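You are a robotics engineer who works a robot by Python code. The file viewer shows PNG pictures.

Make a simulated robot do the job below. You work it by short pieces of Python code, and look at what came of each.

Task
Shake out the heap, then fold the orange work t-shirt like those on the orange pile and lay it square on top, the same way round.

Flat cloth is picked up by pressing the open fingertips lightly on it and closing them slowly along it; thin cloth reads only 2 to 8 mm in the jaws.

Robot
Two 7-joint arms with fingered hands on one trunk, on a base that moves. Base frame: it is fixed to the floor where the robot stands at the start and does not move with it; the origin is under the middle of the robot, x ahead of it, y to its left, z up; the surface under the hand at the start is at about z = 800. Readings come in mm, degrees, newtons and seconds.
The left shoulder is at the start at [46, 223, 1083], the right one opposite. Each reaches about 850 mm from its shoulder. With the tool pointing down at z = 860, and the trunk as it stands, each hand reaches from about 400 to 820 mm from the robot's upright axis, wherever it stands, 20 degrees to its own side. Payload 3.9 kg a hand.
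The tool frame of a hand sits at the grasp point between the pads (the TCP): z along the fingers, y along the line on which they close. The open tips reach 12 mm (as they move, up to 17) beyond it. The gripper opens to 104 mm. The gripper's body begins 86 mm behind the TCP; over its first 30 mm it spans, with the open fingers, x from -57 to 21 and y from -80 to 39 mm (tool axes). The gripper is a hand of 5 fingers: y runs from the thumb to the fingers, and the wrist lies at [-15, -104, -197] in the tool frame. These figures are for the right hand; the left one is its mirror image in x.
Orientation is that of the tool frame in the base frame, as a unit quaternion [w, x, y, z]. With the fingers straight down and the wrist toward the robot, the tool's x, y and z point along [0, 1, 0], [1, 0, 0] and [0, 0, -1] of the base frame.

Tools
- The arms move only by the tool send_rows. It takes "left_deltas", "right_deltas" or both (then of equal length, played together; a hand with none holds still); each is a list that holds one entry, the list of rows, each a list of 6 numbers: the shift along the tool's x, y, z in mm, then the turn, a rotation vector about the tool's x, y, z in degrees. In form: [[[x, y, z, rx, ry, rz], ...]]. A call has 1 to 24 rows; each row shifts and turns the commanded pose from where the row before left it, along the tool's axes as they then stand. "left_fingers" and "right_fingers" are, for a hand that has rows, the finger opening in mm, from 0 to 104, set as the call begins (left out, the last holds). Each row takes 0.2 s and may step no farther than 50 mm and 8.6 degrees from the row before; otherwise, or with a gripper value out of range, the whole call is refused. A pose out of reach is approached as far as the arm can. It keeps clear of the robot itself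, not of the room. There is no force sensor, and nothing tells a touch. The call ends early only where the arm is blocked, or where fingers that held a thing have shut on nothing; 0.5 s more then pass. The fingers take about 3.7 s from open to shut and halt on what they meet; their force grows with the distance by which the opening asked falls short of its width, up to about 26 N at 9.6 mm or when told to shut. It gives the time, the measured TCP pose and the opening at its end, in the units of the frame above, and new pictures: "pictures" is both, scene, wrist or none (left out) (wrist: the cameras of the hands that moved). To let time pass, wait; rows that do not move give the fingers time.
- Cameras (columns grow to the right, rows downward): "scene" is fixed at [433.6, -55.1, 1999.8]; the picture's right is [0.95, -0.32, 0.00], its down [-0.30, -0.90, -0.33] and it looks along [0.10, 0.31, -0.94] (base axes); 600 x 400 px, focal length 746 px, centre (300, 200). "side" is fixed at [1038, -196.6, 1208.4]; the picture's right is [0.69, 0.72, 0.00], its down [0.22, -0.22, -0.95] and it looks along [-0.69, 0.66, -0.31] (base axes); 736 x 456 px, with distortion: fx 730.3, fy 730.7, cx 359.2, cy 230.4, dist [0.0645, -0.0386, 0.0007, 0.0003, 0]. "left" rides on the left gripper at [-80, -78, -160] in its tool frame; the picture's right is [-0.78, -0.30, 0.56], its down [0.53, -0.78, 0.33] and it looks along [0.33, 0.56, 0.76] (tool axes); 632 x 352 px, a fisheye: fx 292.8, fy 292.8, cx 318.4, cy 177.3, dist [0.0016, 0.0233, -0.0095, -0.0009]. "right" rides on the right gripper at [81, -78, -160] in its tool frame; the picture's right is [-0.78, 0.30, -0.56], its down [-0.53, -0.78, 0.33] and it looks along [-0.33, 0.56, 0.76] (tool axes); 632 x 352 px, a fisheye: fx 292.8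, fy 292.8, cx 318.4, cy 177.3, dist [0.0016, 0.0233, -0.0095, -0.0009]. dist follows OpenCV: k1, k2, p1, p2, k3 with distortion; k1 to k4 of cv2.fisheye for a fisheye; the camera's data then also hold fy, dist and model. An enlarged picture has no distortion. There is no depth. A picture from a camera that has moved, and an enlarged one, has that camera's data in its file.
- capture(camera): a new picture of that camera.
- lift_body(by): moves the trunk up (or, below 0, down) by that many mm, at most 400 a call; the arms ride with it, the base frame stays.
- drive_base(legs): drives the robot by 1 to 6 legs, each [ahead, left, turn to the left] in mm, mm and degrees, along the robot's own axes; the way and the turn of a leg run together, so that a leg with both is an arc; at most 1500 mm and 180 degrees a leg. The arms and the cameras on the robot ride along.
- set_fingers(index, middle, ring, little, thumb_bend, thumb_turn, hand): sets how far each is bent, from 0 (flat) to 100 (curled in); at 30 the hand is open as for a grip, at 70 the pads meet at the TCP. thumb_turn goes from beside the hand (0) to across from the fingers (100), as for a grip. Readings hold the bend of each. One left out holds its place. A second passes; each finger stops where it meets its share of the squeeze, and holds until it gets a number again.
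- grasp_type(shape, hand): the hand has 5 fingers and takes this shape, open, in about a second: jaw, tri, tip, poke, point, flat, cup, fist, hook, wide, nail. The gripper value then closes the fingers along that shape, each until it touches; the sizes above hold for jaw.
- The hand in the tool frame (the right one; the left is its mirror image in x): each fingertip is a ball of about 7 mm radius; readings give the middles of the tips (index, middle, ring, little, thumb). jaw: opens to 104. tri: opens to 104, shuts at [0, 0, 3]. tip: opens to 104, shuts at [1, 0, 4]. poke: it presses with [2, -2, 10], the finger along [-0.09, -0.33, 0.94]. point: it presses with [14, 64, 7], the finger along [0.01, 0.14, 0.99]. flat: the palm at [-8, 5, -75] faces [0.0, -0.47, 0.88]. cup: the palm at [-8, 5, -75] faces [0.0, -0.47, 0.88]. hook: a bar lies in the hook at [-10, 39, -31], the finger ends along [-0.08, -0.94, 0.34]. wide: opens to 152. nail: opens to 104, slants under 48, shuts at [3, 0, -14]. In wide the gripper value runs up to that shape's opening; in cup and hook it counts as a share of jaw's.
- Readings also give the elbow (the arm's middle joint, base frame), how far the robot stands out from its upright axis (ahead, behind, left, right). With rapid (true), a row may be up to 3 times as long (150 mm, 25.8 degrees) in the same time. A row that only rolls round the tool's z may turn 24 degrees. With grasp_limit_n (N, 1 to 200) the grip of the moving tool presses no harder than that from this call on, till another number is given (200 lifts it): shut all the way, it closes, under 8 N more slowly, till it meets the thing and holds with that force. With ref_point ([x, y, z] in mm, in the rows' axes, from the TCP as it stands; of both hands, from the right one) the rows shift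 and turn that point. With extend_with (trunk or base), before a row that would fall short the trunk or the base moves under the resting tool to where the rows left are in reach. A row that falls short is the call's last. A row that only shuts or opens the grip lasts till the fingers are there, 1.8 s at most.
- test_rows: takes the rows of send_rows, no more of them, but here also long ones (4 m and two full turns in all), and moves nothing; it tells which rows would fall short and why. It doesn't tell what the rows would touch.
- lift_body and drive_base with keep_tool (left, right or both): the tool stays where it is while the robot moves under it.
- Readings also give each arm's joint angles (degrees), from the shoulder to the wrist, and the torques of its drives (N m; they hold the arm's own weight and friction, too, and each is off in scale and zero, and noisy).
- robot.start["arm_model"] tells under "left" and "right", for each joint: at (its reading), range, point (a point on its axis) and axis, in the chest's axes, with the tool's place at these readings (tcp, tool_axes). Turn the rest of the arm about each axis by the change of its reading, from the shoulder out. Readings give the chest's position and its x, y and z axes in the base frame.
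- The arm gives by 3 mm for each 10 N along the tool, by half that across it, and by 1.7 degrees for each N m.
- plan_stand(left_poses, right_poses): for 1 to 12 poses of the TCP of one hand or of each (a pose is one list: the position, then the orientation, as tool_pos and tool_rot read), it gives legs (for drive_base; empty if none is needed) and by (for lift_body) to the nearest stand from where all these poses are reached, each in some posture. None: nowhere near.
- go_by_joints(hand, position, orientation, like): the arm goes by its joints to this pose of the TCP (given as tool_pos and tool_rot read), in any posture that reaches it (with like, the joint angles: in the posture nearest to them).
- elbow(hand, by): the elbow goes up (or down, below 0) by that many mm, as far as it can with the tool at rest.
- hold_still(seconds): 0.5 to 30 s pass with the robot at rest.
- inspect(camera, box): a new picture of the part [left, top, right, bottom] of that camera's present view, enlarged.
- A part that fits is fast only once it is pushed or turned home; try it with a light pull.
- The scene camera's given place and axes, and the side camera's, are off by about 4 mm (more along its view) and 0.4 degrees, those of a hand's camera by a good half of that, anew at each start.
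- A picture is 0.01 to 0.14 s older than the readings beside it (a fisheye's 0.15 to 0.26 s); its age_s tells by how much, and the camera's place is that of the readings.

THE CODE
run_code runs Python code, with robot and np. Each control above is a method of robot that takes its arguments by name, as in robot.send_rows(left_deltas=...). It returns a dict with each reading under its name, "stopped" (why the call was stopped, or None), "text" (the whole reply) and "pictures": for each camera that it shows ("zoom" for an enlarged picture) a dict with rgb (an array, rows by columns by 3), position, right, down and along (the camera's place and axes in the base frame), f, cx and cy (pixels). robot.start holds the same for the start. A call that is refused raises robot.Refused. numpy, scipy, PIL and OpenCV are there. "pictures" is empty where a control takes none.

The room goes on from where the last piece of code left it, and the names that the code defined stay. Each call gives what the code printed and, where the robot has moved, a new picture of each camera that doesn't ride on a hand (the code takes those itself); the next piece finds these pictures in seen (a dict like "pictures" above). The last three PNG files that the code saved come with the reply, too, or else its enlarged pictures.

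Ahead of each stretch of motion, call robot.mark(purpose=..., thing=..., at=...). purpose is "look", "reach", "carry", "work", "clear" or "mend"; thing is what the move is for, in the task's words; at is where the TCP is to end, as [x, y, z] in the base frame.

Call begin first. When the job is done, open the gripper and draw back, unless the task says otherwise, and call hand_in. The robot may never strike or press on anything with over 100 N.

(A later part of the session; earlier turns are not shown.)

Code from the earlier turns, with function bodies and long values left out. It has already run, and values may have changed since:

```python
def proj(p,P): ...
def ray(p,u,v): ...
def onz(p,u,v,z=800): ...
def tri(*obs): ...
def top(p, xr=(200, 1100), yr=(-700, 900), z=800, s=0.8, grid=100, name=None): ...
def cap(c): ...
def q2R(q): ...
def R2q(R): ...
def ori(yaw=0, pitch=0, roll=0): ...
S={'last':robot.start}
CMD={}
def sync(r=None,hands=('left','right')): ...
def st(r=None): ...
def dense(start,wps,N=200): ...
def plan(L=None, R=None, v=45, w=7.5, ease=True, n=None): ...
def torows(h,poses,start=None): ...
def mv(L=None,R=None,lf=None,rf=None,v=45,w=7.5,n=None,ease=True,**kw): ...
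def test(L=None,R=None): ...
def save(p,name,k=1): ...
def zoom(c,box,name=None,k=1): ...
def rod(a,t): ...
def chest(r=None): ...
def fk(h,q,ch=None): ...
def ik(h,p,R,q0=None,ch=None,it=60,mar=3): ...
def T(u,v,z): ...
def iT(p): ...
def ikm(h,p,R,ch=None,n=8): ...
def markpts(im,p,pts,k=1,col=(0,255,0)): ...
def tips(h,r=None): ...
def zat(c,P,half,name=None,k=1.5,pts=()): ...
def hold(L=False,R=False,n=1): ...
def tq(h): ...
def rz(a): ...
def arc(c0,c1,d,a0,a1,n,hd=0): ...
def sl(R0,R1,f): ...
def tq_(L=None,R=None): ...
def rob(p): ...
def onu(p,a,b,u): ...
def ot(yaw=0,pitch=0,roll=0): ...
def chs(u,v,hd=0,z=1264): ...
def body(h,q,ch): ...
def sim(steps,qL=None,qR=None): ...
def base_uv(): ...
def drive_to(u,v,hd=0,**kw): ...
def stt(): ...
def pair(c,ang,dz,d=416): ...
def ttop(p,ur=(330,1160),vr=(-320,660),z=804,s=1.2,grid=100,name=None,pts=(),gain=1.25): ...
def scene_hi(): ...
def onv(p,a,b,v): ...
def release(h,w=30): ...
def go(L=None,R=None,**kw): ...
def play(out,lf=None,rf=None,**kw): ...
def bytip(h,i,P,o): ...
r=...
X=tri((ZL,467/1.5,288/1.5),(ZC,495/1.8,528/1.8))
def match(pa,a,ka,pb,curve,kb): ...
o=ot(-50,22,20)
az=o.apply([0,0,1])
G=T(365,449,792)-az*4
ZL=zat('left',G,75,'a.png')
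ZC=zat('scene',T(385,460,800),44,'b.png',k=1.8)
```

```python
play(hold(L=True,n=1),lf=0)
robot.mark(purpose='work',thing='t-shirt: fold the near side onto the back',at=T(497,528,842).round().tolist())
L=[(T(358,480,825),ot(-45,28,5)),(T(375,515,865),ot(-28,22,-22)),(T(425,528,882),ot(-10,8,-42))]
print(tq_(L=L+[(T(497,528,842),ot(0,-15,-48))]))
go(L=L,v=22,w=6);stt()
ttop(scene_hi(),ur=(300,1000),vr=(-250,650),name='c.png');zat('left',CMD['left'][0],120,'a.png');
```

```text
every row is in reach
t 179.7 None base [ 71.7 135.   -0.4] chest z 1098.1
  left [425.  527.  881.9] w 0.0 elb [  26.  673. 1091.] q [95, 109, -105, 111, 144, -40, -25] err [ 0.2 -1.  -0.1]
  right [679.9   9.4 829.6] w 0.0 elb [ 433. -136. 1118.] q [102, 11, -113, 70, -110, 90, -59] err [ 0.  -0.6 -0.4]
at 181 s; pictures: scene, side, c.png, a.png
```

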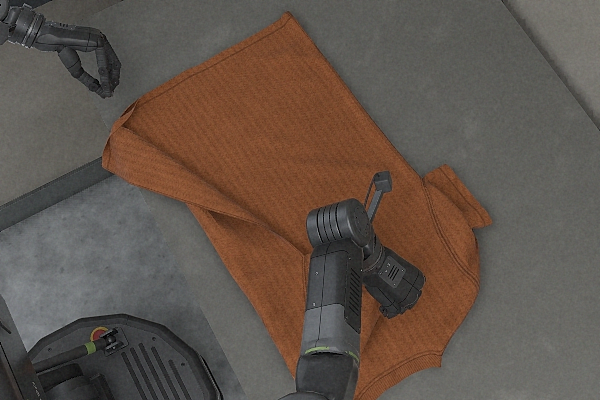

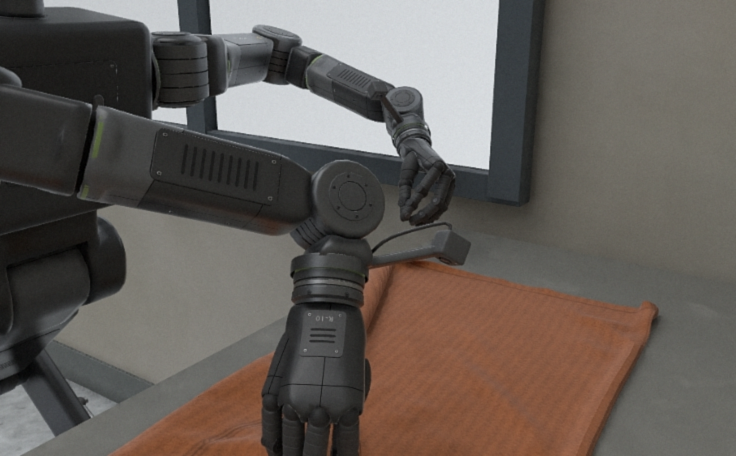

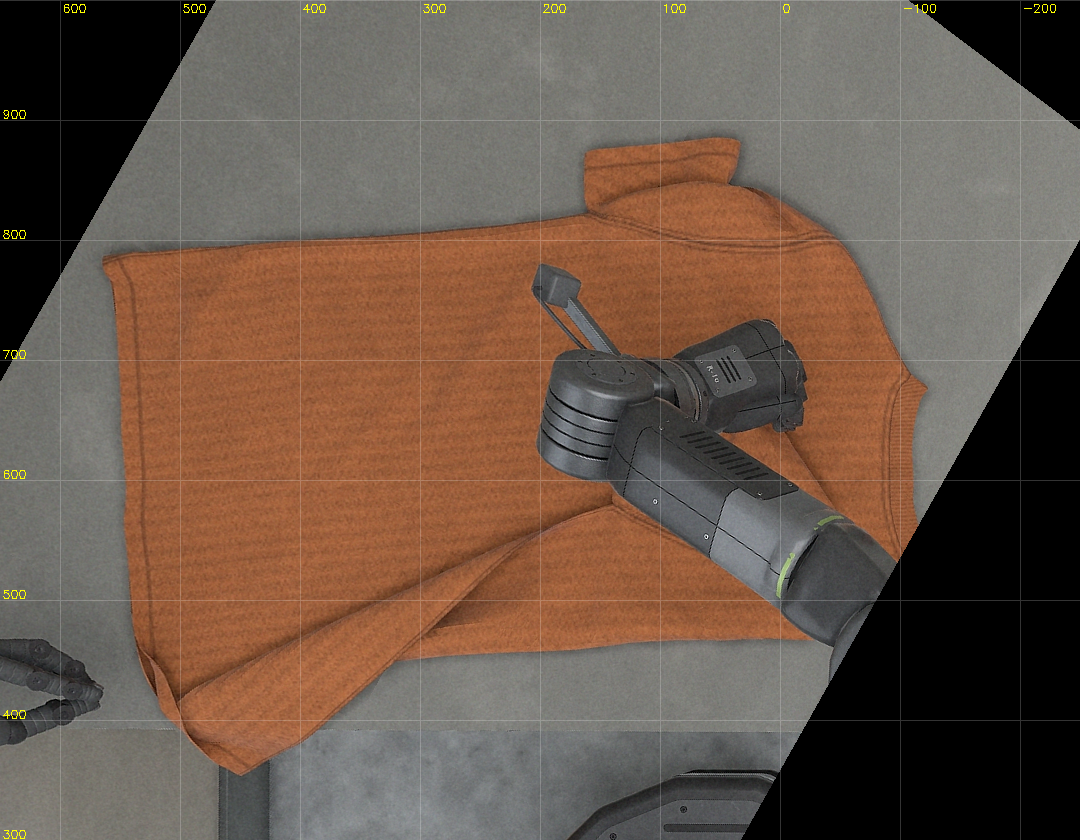

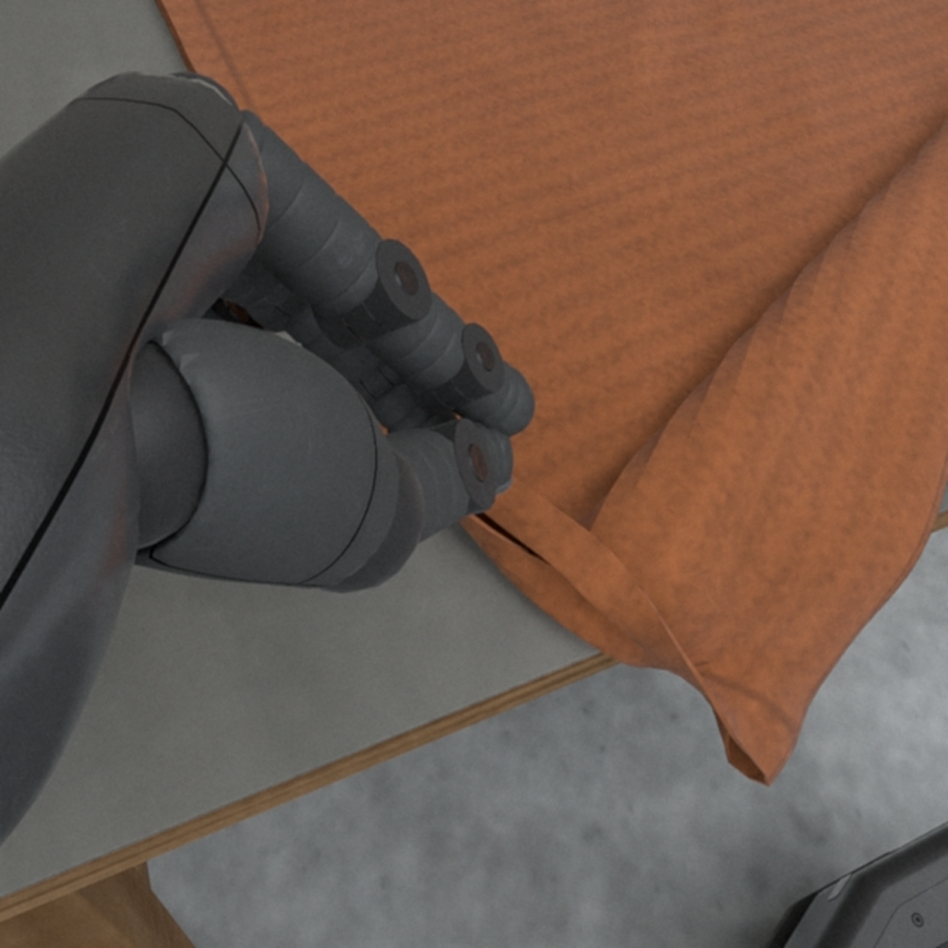

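```python
ZL=zat('left',T(370,465,785),90,'a.png');ZC=zat('scene',T(395,460,800),50,'b.png',k=1.8)
print(S['last']['left_bend'],S['last']['left_fingertips'],S['last']['right_bend'],S['last']['right_fingertips'])
```

```text
[70.0, 71.0, 71.0, 71.0, 70.0, 100.0] [[-6.4, 0.7, 4.7], [12.0, 2.8, 3.6], [28.5, 5.0, 0.1], [42.7, 5.7, -11.8], [2.5, -7.0, 2.5]] [67.0, 71.0, 72.0, 72.0, 70.0, 100.0] [[6.6, 6.2, 5.2], [-13.4, 2.9, 2.9], [-27.4, -0.6, 1.4], [-43.0, 2.6, -11.2], [-1.0, 0.2, 2.1]]
at 182 s; pictures: a.png, b.png
```

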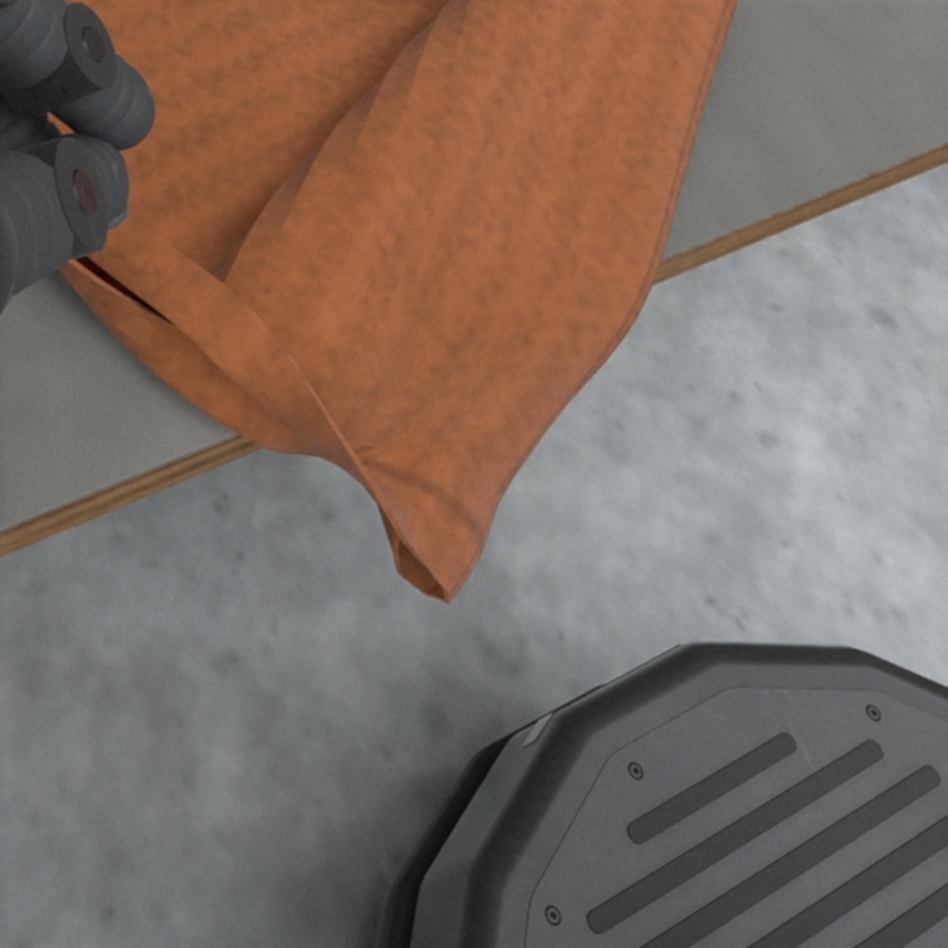

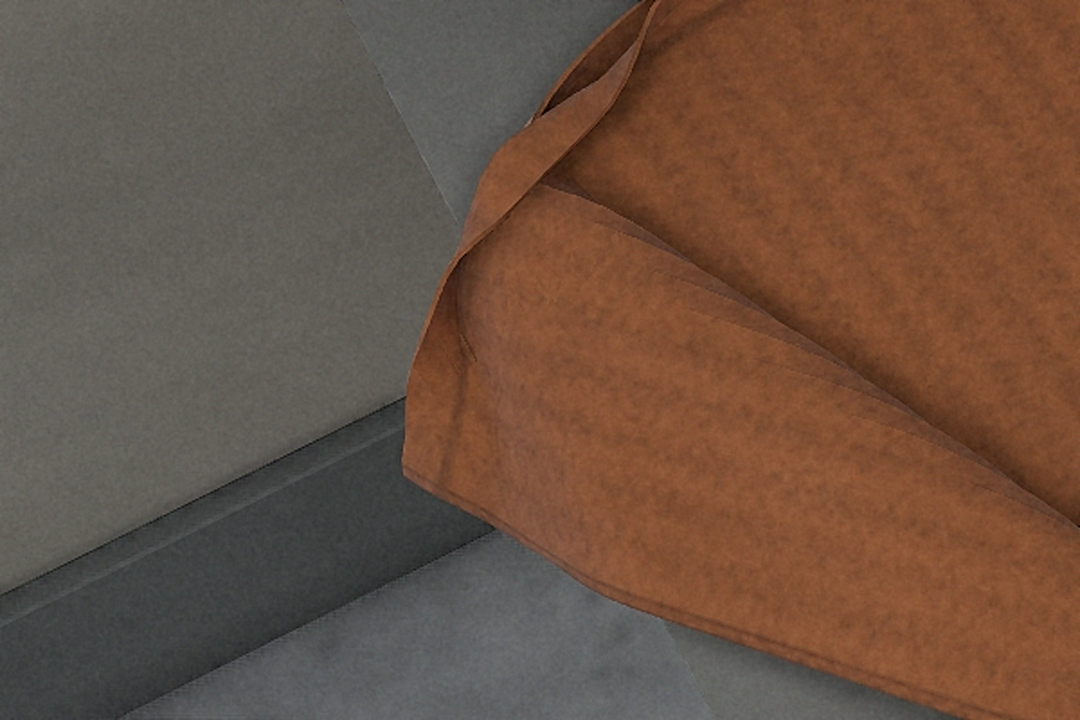

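```python
X=tri((ZL,450/1.5,602/1.5),(ZC,404/1.8,474/1.8));print('tip',iT(X[0]),X[1])
for a in [(497,505),(560,410),(620,340)]:match(ZL,a,1.5,ZC,[(404,474),(490,527),(580,582),(660,620),(800,665)],1.8)
for a in [(390,520),(350,450),(298,362)]:match(ZL,a,1.5,ZC,[(404,474),(407,385),(430,320),(455,260),(520,205),(580,140)],1.8)
TH=np.array([0.4,-58.3,2.3])
def byth(P,o): return (np.array(P)-o.apply(TH),o)
o=ot(-60,55,0)
wp=[byth(T(360,530,800),o),byth(T(380,505,758),o),byth(T(382,455,758),o),byth(T(372,445,790),o),byth(T(374,445,835),ot(-55,55)),byth(T(440,470,850),ot(-45,50)),byth(T(545,505,825),ot(-30,40))]
print([iT(w[0]) for w in wp]);print(tq_(L=wp));sim([(chest(),a,CMD['right']) for a in wp])
```

```text
tip [354.4 462.  777.3] [1.9, 1.9]
(497, 505) [531. 552.] [370.3 434.  763.9] [0.1, 0.1]
(560, 410) [595. 589.] [380.4 412.6 775. ] [0.2, 0.2]
(620, 340) [624. 603.] [385.5 398.7 791.1] [0.2, 0.2]
(390, 520) [420. 350.] [370.5 476.7 803.4] [0.1, 0.1]
(350, 450) [441. 293.] [382.  481.9 814.8] [0.3, 0.3]
(298, 362) [490. 230.] [398.7 486.4 823.4] [0.3, 0.3]
[array([375.4, 502.5, 849.1]), array([395.4, 477.5, 807.1]), array([397.4, 427.5, 807.1]), array([387.4, 417.5, 839.1]), array([391.8, 418.9, 884.1]), array([465. , 444.5, 896.1]), array([582.2, 483.1, 864.2])]
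left hand would fall short: row 3, 4, 7 (row 3: joint 2, 3 at its end (1 is at the shoulder); short by 51.0 mm and 0.0 degrees; another posture of the
L [150, 135, -144, 99, 147, -77, -93] 0 R [102, 11, -113, 69, -110, 90, -59] 0 gap 326 maxv 750
L [159, 144, -144, 100, 132, -81, -87] 22 R [102, 11, -113, 69, -110, 90, -59] 0 gap 326 maxv 732
L [152, 144, -144, 112, 130, -71, -84] 46 R [102, 11, -113, 69, -110, 90, -59] 0 gap 326 maxv 688
L [151, 144, -144, 116, 132, -68, -82] 28 R [102, 11, -113, 69, -110, 90, -59] 0 gap 326 maxv 673
L [152, 144, -144, 120, 134, -62, -79] 2 R [102, 11, -113, 69, -110, 90, -59] 0 gap 326 maxv 657
L [165, 144, -144, 119, 115, -58, -60] 11 R [102, 11, -113, 69, -110, 90, -59] 0 gap 326 maxv 661
L [167, 143, -144, 118, 94, -48, -45] 88 R [102, 11, -113, 69, -110, 90, -59] 0 gap 326 maxv 667
at 182 s; pictures: scene, side
```

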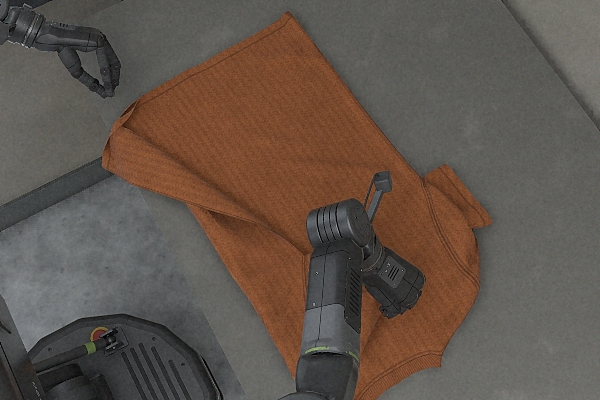

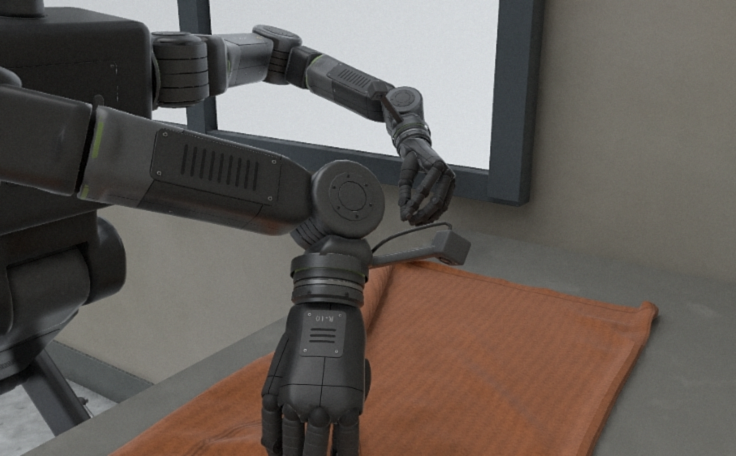

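```python
robot.mark(purpose='work',thing='t-shirt: fold the near side onto the back',at=T(660,8,822).round().tolist())
go(R=[(T(615,8,885),ot(-58,0)),(T(570,6,905),ot(-56,0)),(T(625,8,860),ot(-58,0)),(T(660,8,823),ot(-60,0))],v=25);stt()
ttop(scene_hi(),ur=(300,1000),vr=(-250,650),name='c.png');
```

```text
t 185.7 None base [ 71.7 135.   -0.4] chest z 1098.1
  left [424.8 527.2 881.8] w 0.0 elb [  26.  673. 1091.] q [95, 109, -105, 111, 144, -40, -25] err [-0.  -0.8 -0.2]
  right [659.9   7.8 823.8] w 0.0 elb [ 432. -148. 1118.] q [102, 13, -113, 76, -110, 91, -56] err [-0.  -0.2  0.8]
at 186 s; pictures: scene, side, c.png
```

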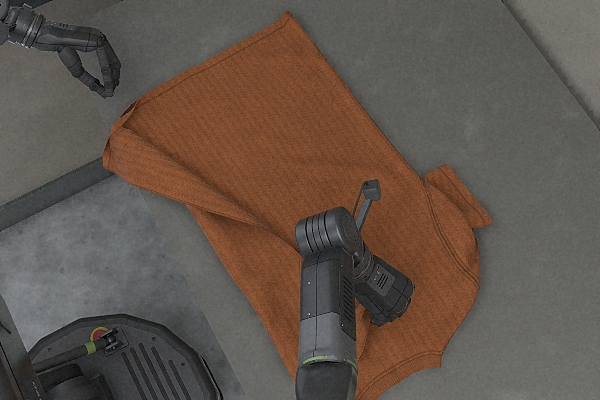

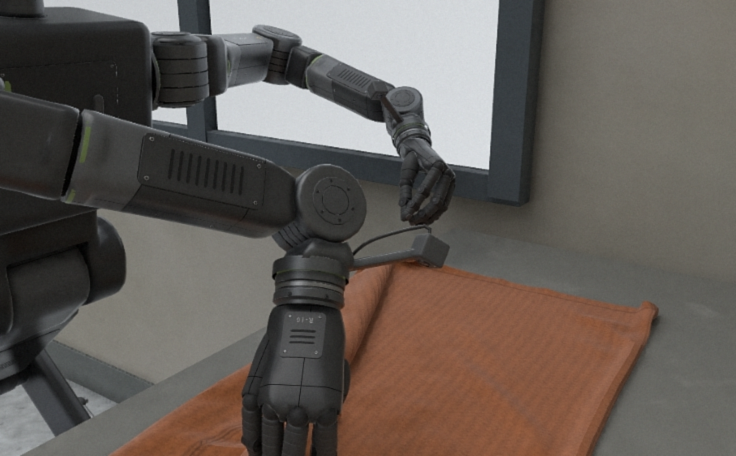

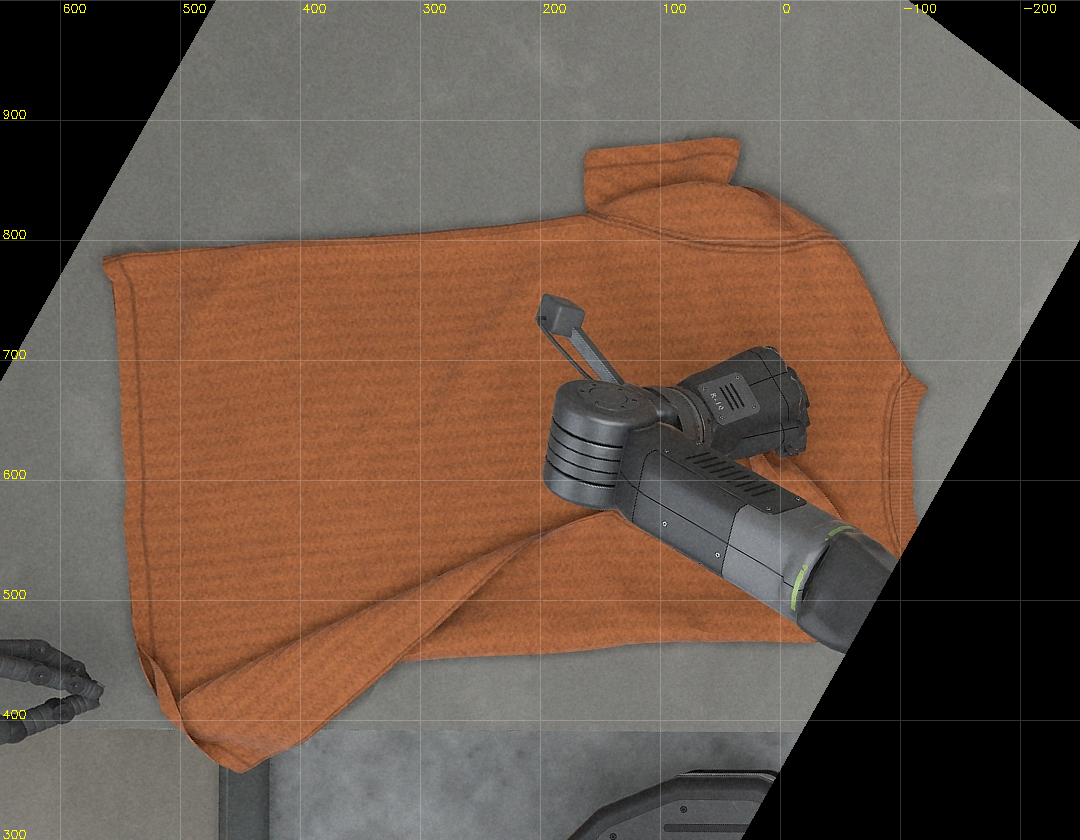

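```python
mv(R=[(T(673,9,823),None)],n=2)
robot.mark(purpose='clear',thing='t-shirt: near sleeve',at=T(700,0,900).round().tolist())
release('right',26)
go(R=[(T(676,9,880),ot(-55,0)),(T(780,45,900),ot(0,5))],L=[(T(480,535,900),ot(-5,5,-30)),(T(690,550,900),ot(5,3,0))],v=[25,40],w=8,lf=30)
robot.mark(purpose='reach',thing='t-shirt: far hem corner and far sleeve',at=T(778,550,816).round().tolist())
drive_to(165,135);stt()
ttop(scene_hi(),ur=(300,1000),vr=(-250,650),name='c.png')
ZL=zat('left',T(785,555,808),65,'a.png');ZR=zat('right',T(875,48,808),75,'b.png')
```

```text
base [ 1.615e+02  1.348e+02 -1.000e-01] None 194.5
t 194.5 None base [ 1.615e+02  1.348e+02 -1.000e-01] chest z 1097.9
  left [781.8 553.9 900.1] w 30.2 elb [ 372.  641. 1086.] q [93, 63, -85, 83, 69, -56, 31] err [0. 0. 0.]
  right [876.6  50.1 901.3] w 26.6 elb [ 524. -161. 1134.] q [105, 16, -107, 62, -111, 53, -122] err [0. 0. 0.]
at 194 s; pictures: scene, side, c.png, a.png, b.png
```

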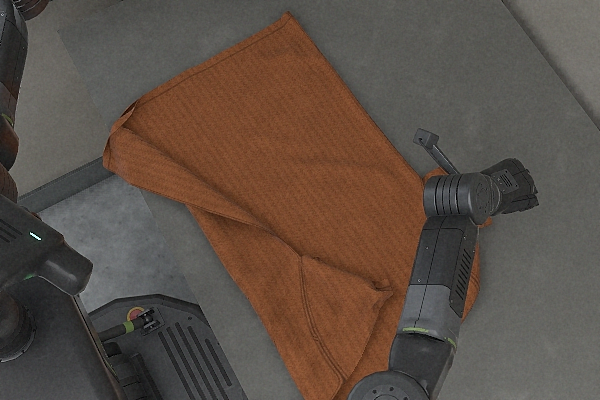

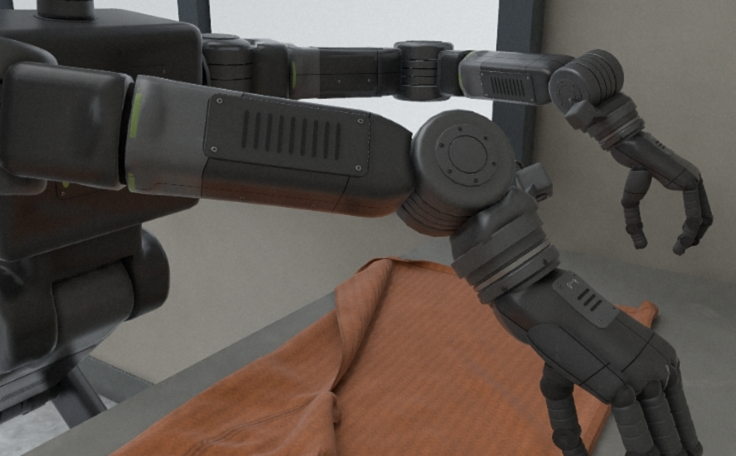

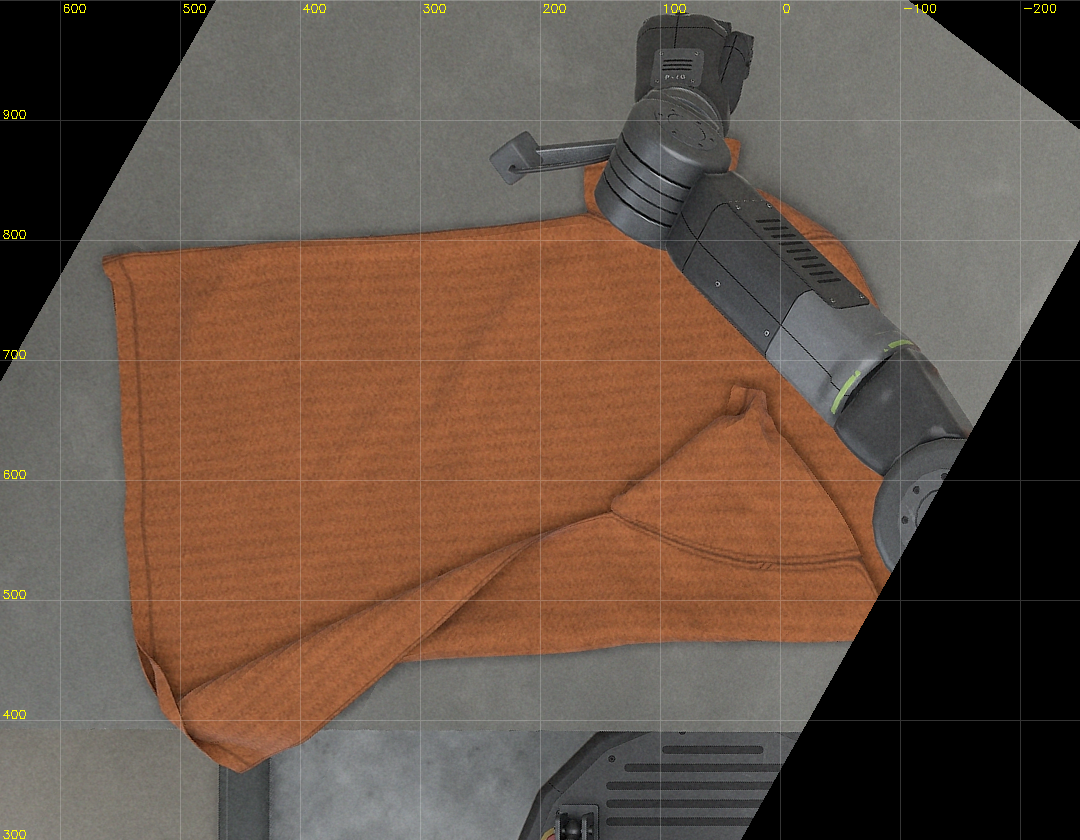

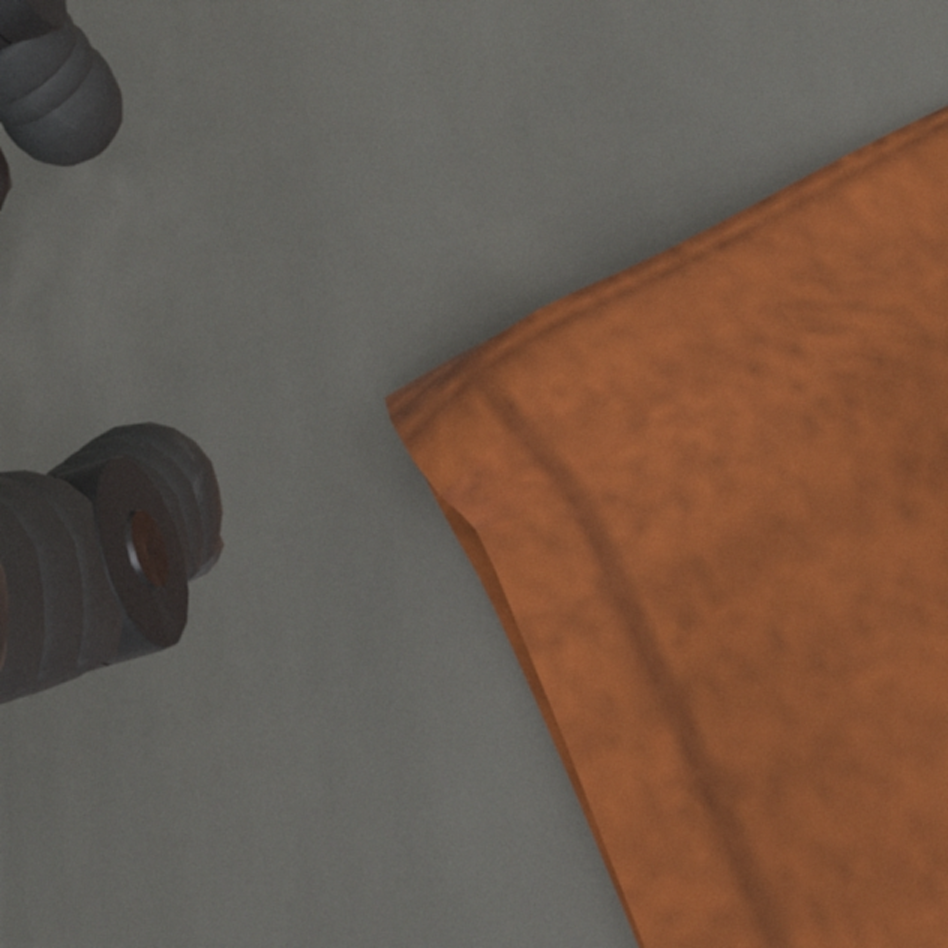

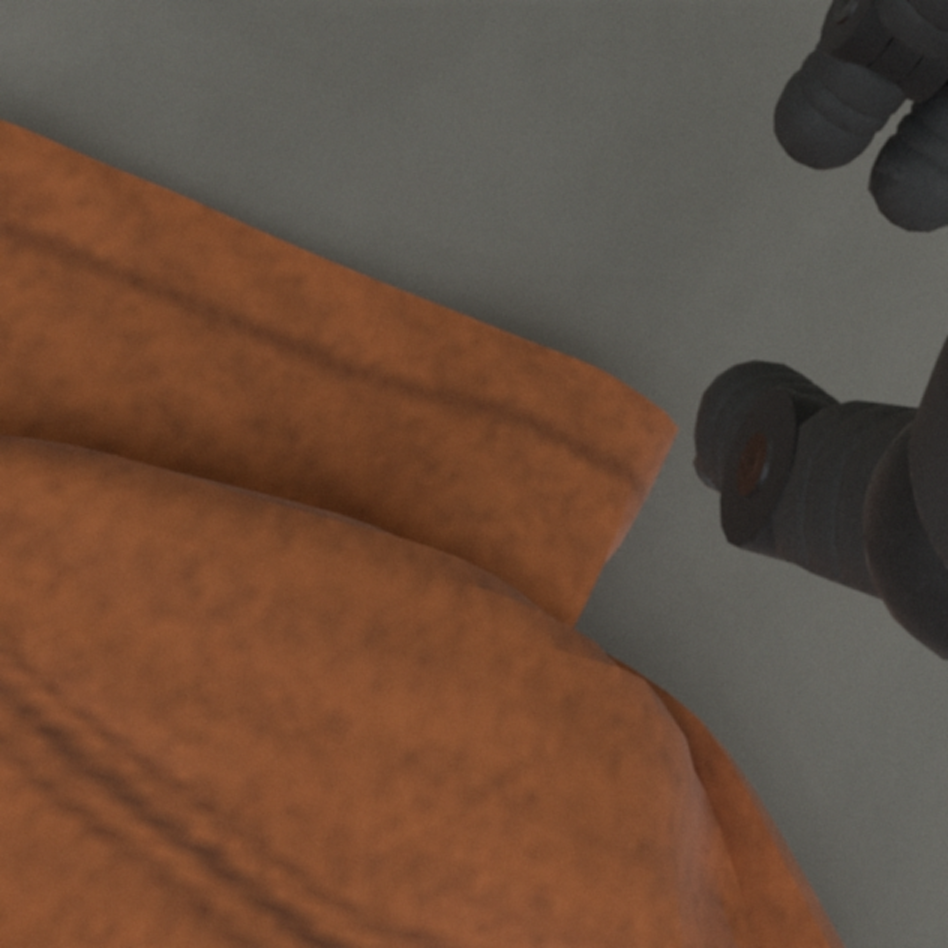

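```python
for z in (805,815):
    print(z,'L',[iT(onz(ZL,a/1.5,b/1.5,z)).tolist() for a,b in [(387,400),(540,310),(480,545)]],'R',[iT(onz(ZR,a/1.5,b/1.5,z)).tolist() for a,b in [(677,428),(575,625),(450,305),(460,560)]])
```

```text
805 L [[792.4, 561.2, 805.0], [795.9, 534.8, 805.0], [768.4, 554.6, 805.0]] R [[886.3, 20.6, 805.0], [848.9, 26.0, 805.0], [886.5, 67.9, 805.0], [850.3, 48.5, 805.0]]
815 L [[788.9, 557.5, 815.0], [792.2, 532.2, 815.0], [765.8, 551.1, 815.0]] R [[882.2, 24.9, 815.0], [846.3, 30.2, 815.0], [882.3, 70.3, 815.0], [847.6, 51.8, 815.0]]
at 194 s; pictures: none, as the robot has not moved
```

```python
go(L=[(T(782,542,835),ot(3,0,0)),(T(782,542,812),None)],R=[(T(876,42,835),ot(0,2,0)),(T(876,42,812),None)],v=[30,14])
play(hold(L=True,R=True,n=1),lf=0,rf=0);stt()
robot.mark(purpose='work',thing='t-shirt: draw the far side out straight',at=T(800,542,835).round().tolist())
go(L=[(T(790,542,836),None)],R=[(T(893,45,838),ot(0,8))],v=14)
print(S['last']['left_fingertips'],S['last']['right_fingertips'])
ZL=zat('left',CMD['left'][0],80,'a.png');ZR=zat('right',CMD['right'][0],80,'b.png')
```

```text
t 198.1 None base [ 1.614e+02  1.348e+02 -1.000e-01] chest z 1097.8
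  left [783.  542.4 813.5] w 0.0 elb [ 386.  630. 1056.] q [84, 59, -86, 78, 67, -48, 30] err [0.9 0.5 1.5]
  right [876.3  42.5 814.2] w 0.0 elb [ 529. -149. 1087.] q [96, 14, -109, 56, -113, 48, -122] err [0.2 0.5 2.2]
[[-8.1, 3.2, 3.9], [9.0, -4.2, 0.4], [28.2, -0.2, 1.4], [43.8, 2.2, -11.7], [-0.1, -8.4, 2.7]] [[6.8, 1.9, 4.3], [-6.8, 3.3, 4.2], [-27.8, -0.1, 1.4], [-42.6, 1.7, -11.7], [0.7, -8.5, 3.7]]
at 200 s; pictures: scene, side, a.png, b.png
```

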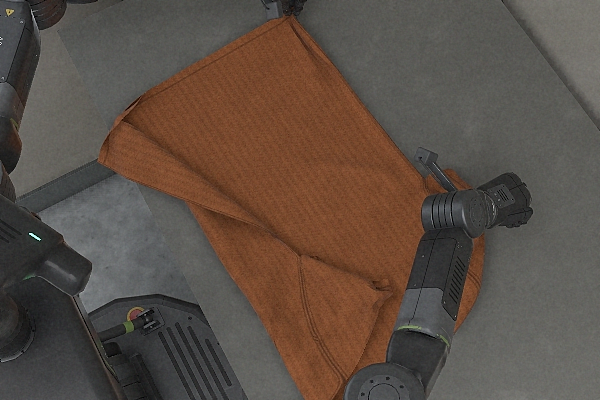

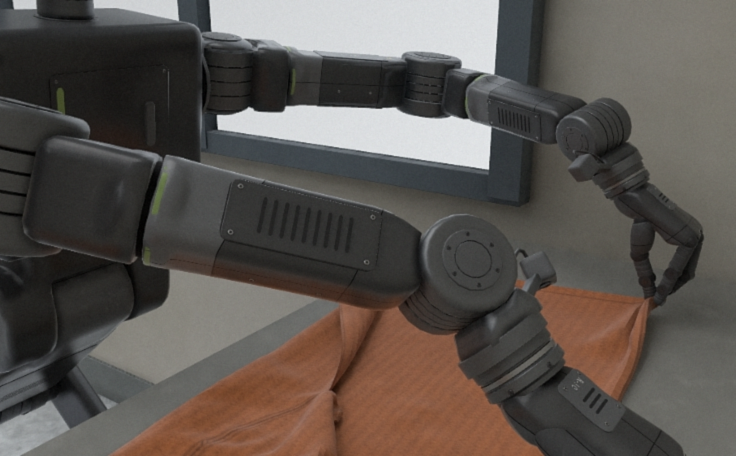

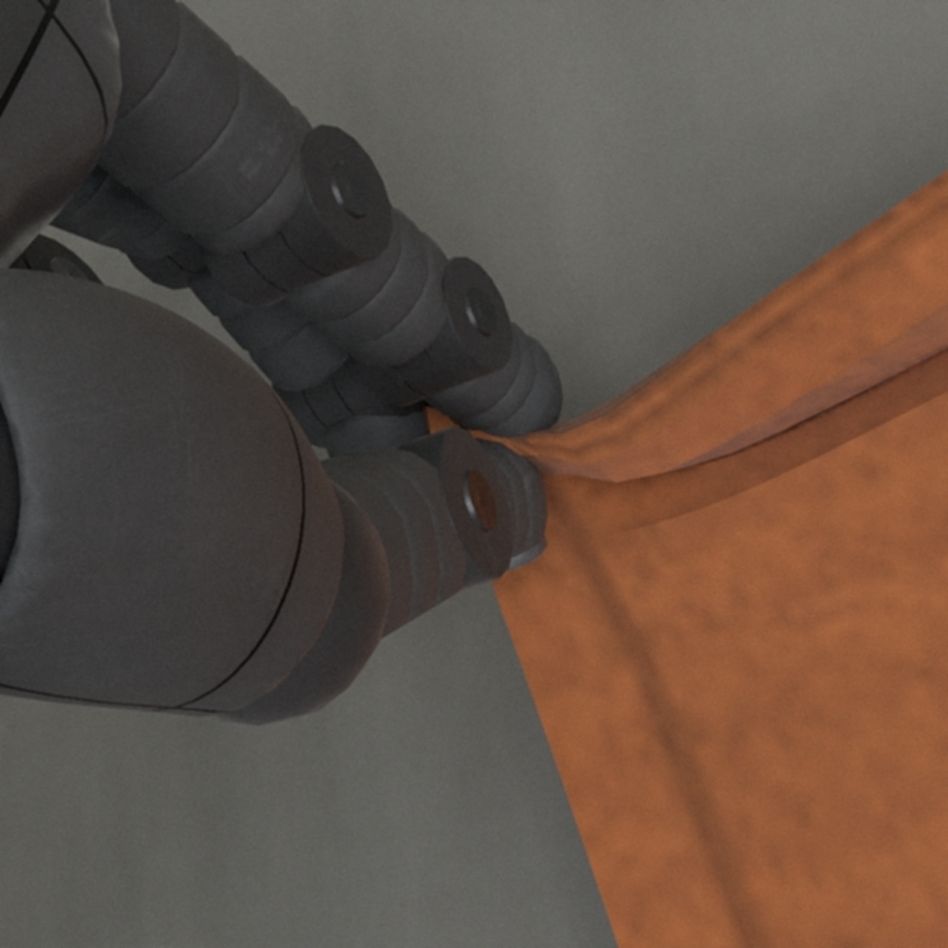

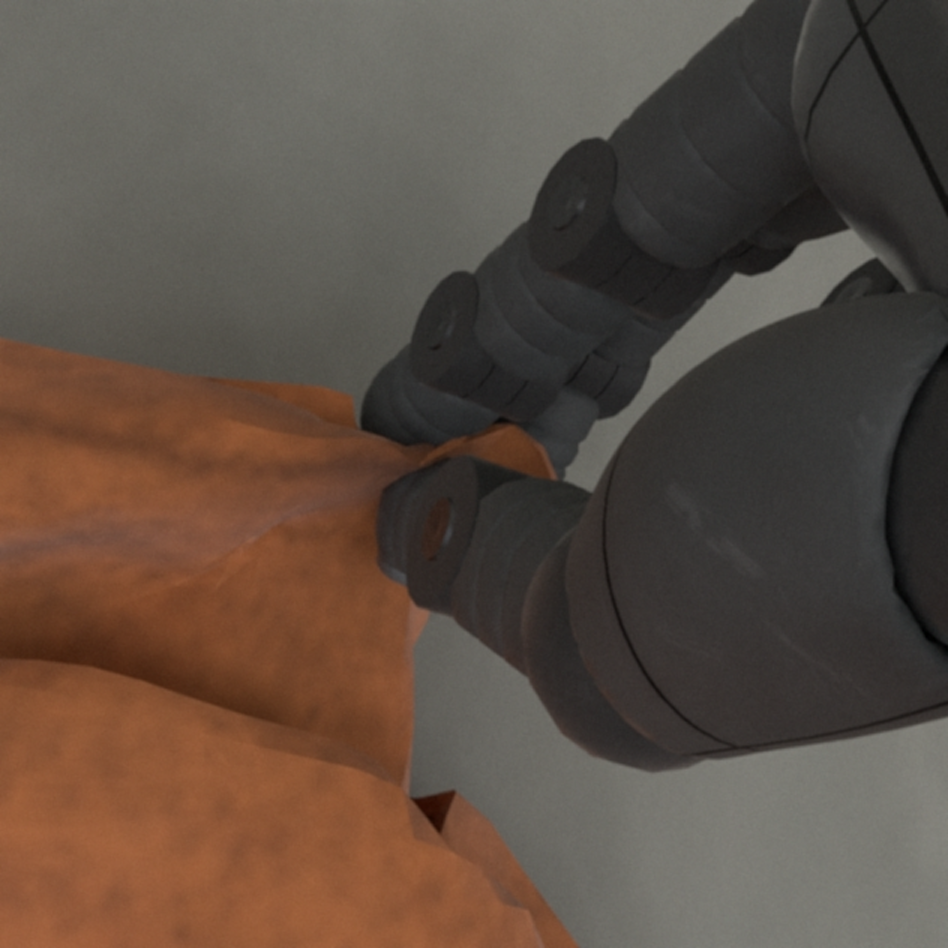

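```python
robot.mark(purpose='work',thing='t-shirt: draw the far side out straight',at=T(858,548,828).round().tolist())
go(L=[(T(858,548,828),ot(5,8,0))],R=[(T(968,50,835),ot(8,28))],v=16,w=5);stt()
ttop([cap('right')]+scene_hi(),ur=(300,1100),vr=(-250,650),name='c.png');save(cap('right'),'a.png',1.6)
```

```text
t 202.0 None base [ 1.614e+02  1.348e+02 -1.000e-01] chest z 1098.3
  left [858.6 548.  827.5] w 0.0 elb [ 427.  596. 1051.] q [85, 50, -85, 63, 66, -41, 28] err [ 0.6  0.2 -0.5]
  right [968.3  49.2 834.5] w 0.0 elb [ 529. -128. 1052.] q [90, 10, -109, 43, -149, 24, -102] err [ 0.4 -0.7 -0.5]
at 202 s; pictures: scene, side, c.png, a.png
```

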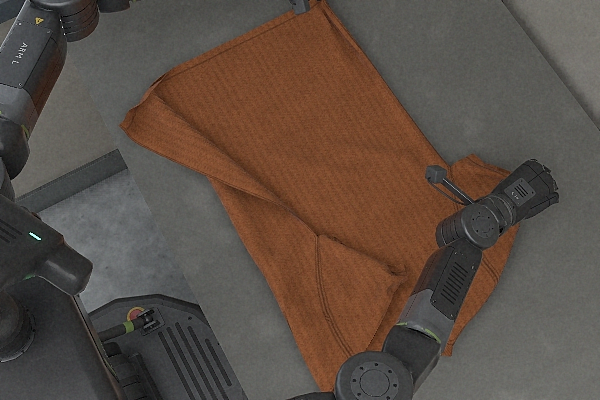

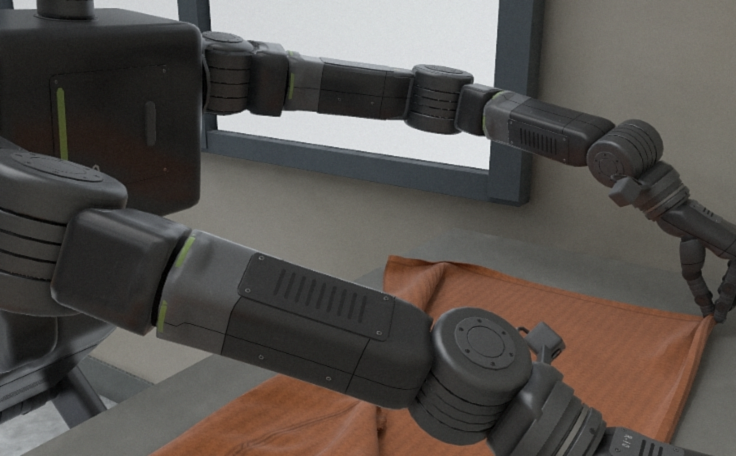

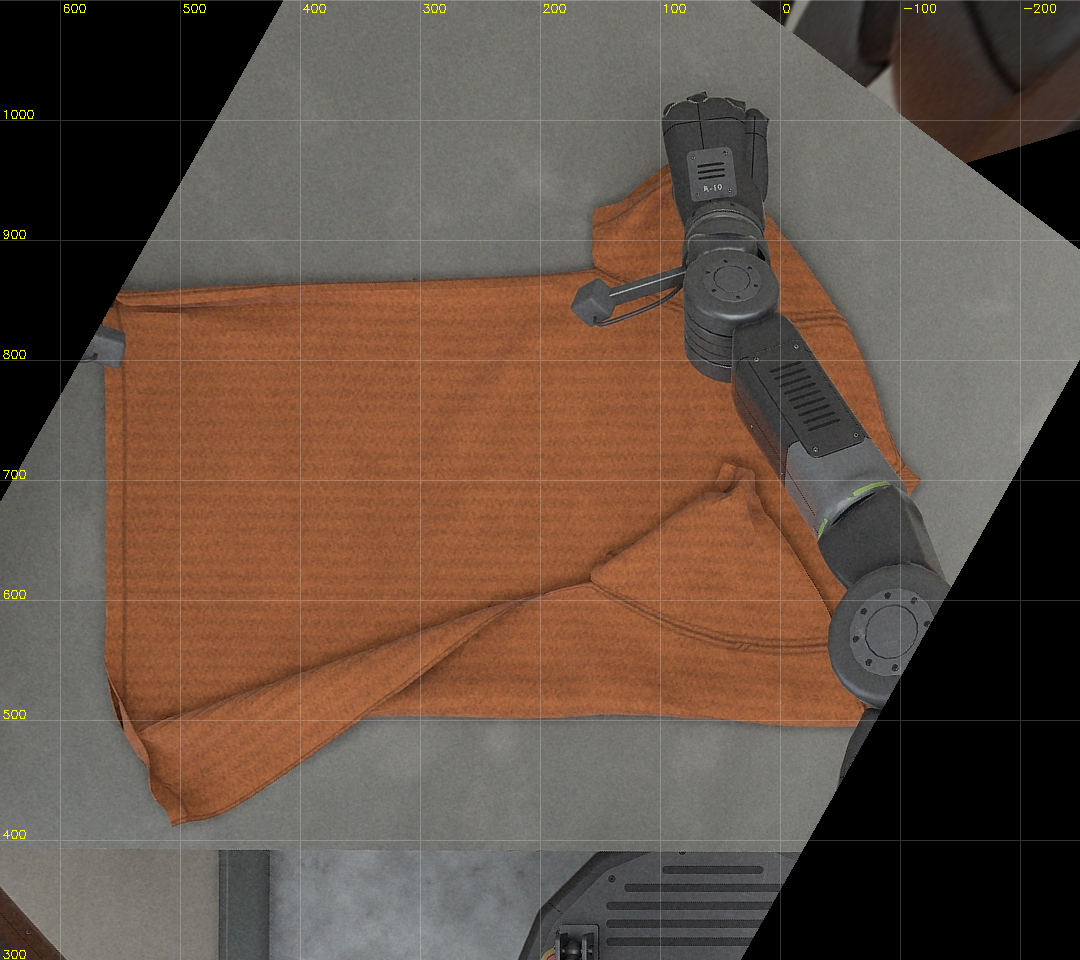

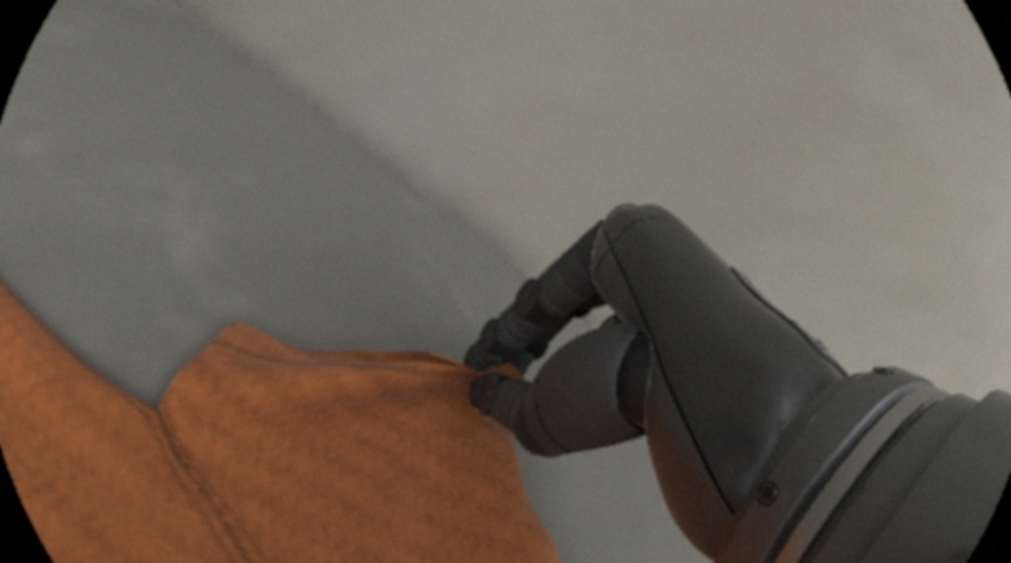

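```python
robot.mark(purpose='work',thing='t-shirt: fold the far side onto the back',at=T(597,48,834).round().tolist())
L=[(T(830,549,864),ot(3,12)),(T(782,550,884),ot(0,20)),(T(737,550,864),ot(0,28)),(T(699,550,828),ot(0,35))]
Rr=[(T(900,48,925),ot(8,28)),(T(790,47,982),ot(8,28)),(T(688,47,922),ot(8,30)),(T(597,48,836),ot(8,33))]
go(L=L,R=Rr,v=30,w=5);stt()
ttop(scene_hi(),ur=(350,950),vr=(-200,650),s=1.4,grid=50,name='c.png');save(cap('right'),'a.png',1.6);save(cap('left'),'b.png',1.6)
```

```text
NOT MOVED right hand would fall short: row 4 (row 4: joint 3, 5 at its end (1 is at the shoulder); short by 105.0 mm and 3.0 degrees; another posture of the arm
Traceback (most recent call last):
  File "code84", line 5, in <module>
    go(L=L,R=Rr,v=30,w=5);stt()
    ~~^^^^^^^^^^^^^^^^^^^
  File "code48", line 7, in go
    if not t.startswith('every'): print('NOT MOVED',t);raise RuntimeError(t)
                                                       ^^^^^^^^^^^^^^^^^^^^^
RuntimeError: right hand would fall short: row 4 (row 4: joint 3, 5 at its end (1 is at the shoulder); short by 105.0 mm and 3.0 degrees; another posture of the arm
at 202 s; pictures: scene, side
```

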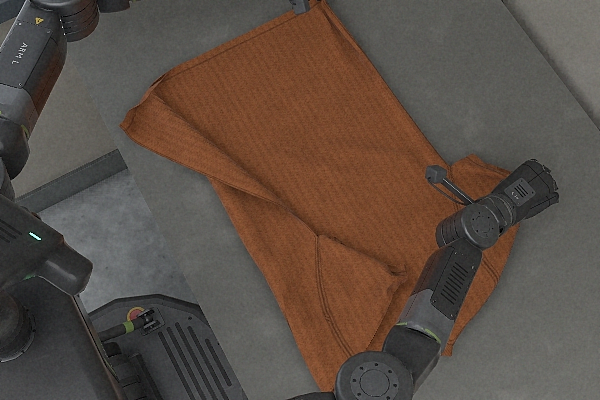

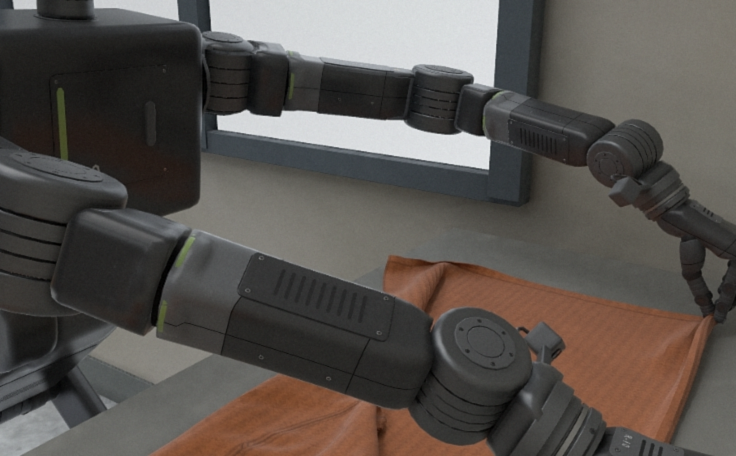

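```python
Rr=[(T(900,48,925),ot(8,24)),(T(790,47,982),ot(8,22)),(T(688,47,922),ot(8,22)),(T(597,48,836),ot(8,22))]
go(L=L[:2],R=Rr[:2],v=30,w=5)
drive_to(20,135,keep_tool='both');stt()
for pt in (32,26,20,12):
    Rr2=[(T(688,47,922),ot(8,(22+pt)/2)),(T(597,48,836),ot(8,pt))]
    t=tq_(L=L[2:],R=Rr2);print(pt,t)
    if t.startswith('every'):break
go(L=L[2:],R=Rr2,v=28,w=5);stt()
ttop(scene_hi(),ur=(350,950),vr=(-200,650),s=1.4,grid=50,name='c.png');save(cap('right'),'a.png',1.6);save(cap('left'),'b.png',1.6)
```

```text
base [1.880e+01 1.289e+02 1.000e-01] None 208.1
t 208.1 None base [1.880e+01 1.289e+02 1.000e-01] chest z 1098.1
  left [783.  549.2 883.1] w 0.0 elb [ 311.  569. 1057.] q [87, 44, -83, 49, 76, -29, 10] err [0. 0. 0.]
  right [788.6  45.4 980.5] w 0.0 elb [ 375. -175. 1152.] q [108, 19, -107, 61, -120, 39, -123] err [0. 0. 0.]
32 right hand would fall short: row 2 (row 2: joint 5 at its end (1 is at the shoulder); short by 71.0 mm and 3.0 degrees; another posture of the arm rea
26 right hand would fall short: row 2 (row 2: joint 5 at its end (1 is at the shoulder); short by 28.0 mm and 0.0 degrees; another posture of the arm rea
20 every row is in reach
t 211.0 None base [1.90e+01 1.29e+02 1.00e-01] chest z 1098.3
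  left [698.  550.  828.3] w 0.0 elb [207. 632. 987.] q [57, 60, -61, 80, 12, -19, 64] err [-1.  -0.2  0.3]
  right [596.7  47.7 836.2] w 0.0 elb [ 341. -262. 1089.] q [97, 35, -110, 109, -159, 61, -85] err [-0.3 -0.3  0.2]
at 211 s; pictures: scene, side, c.png, a.png, b.png
```

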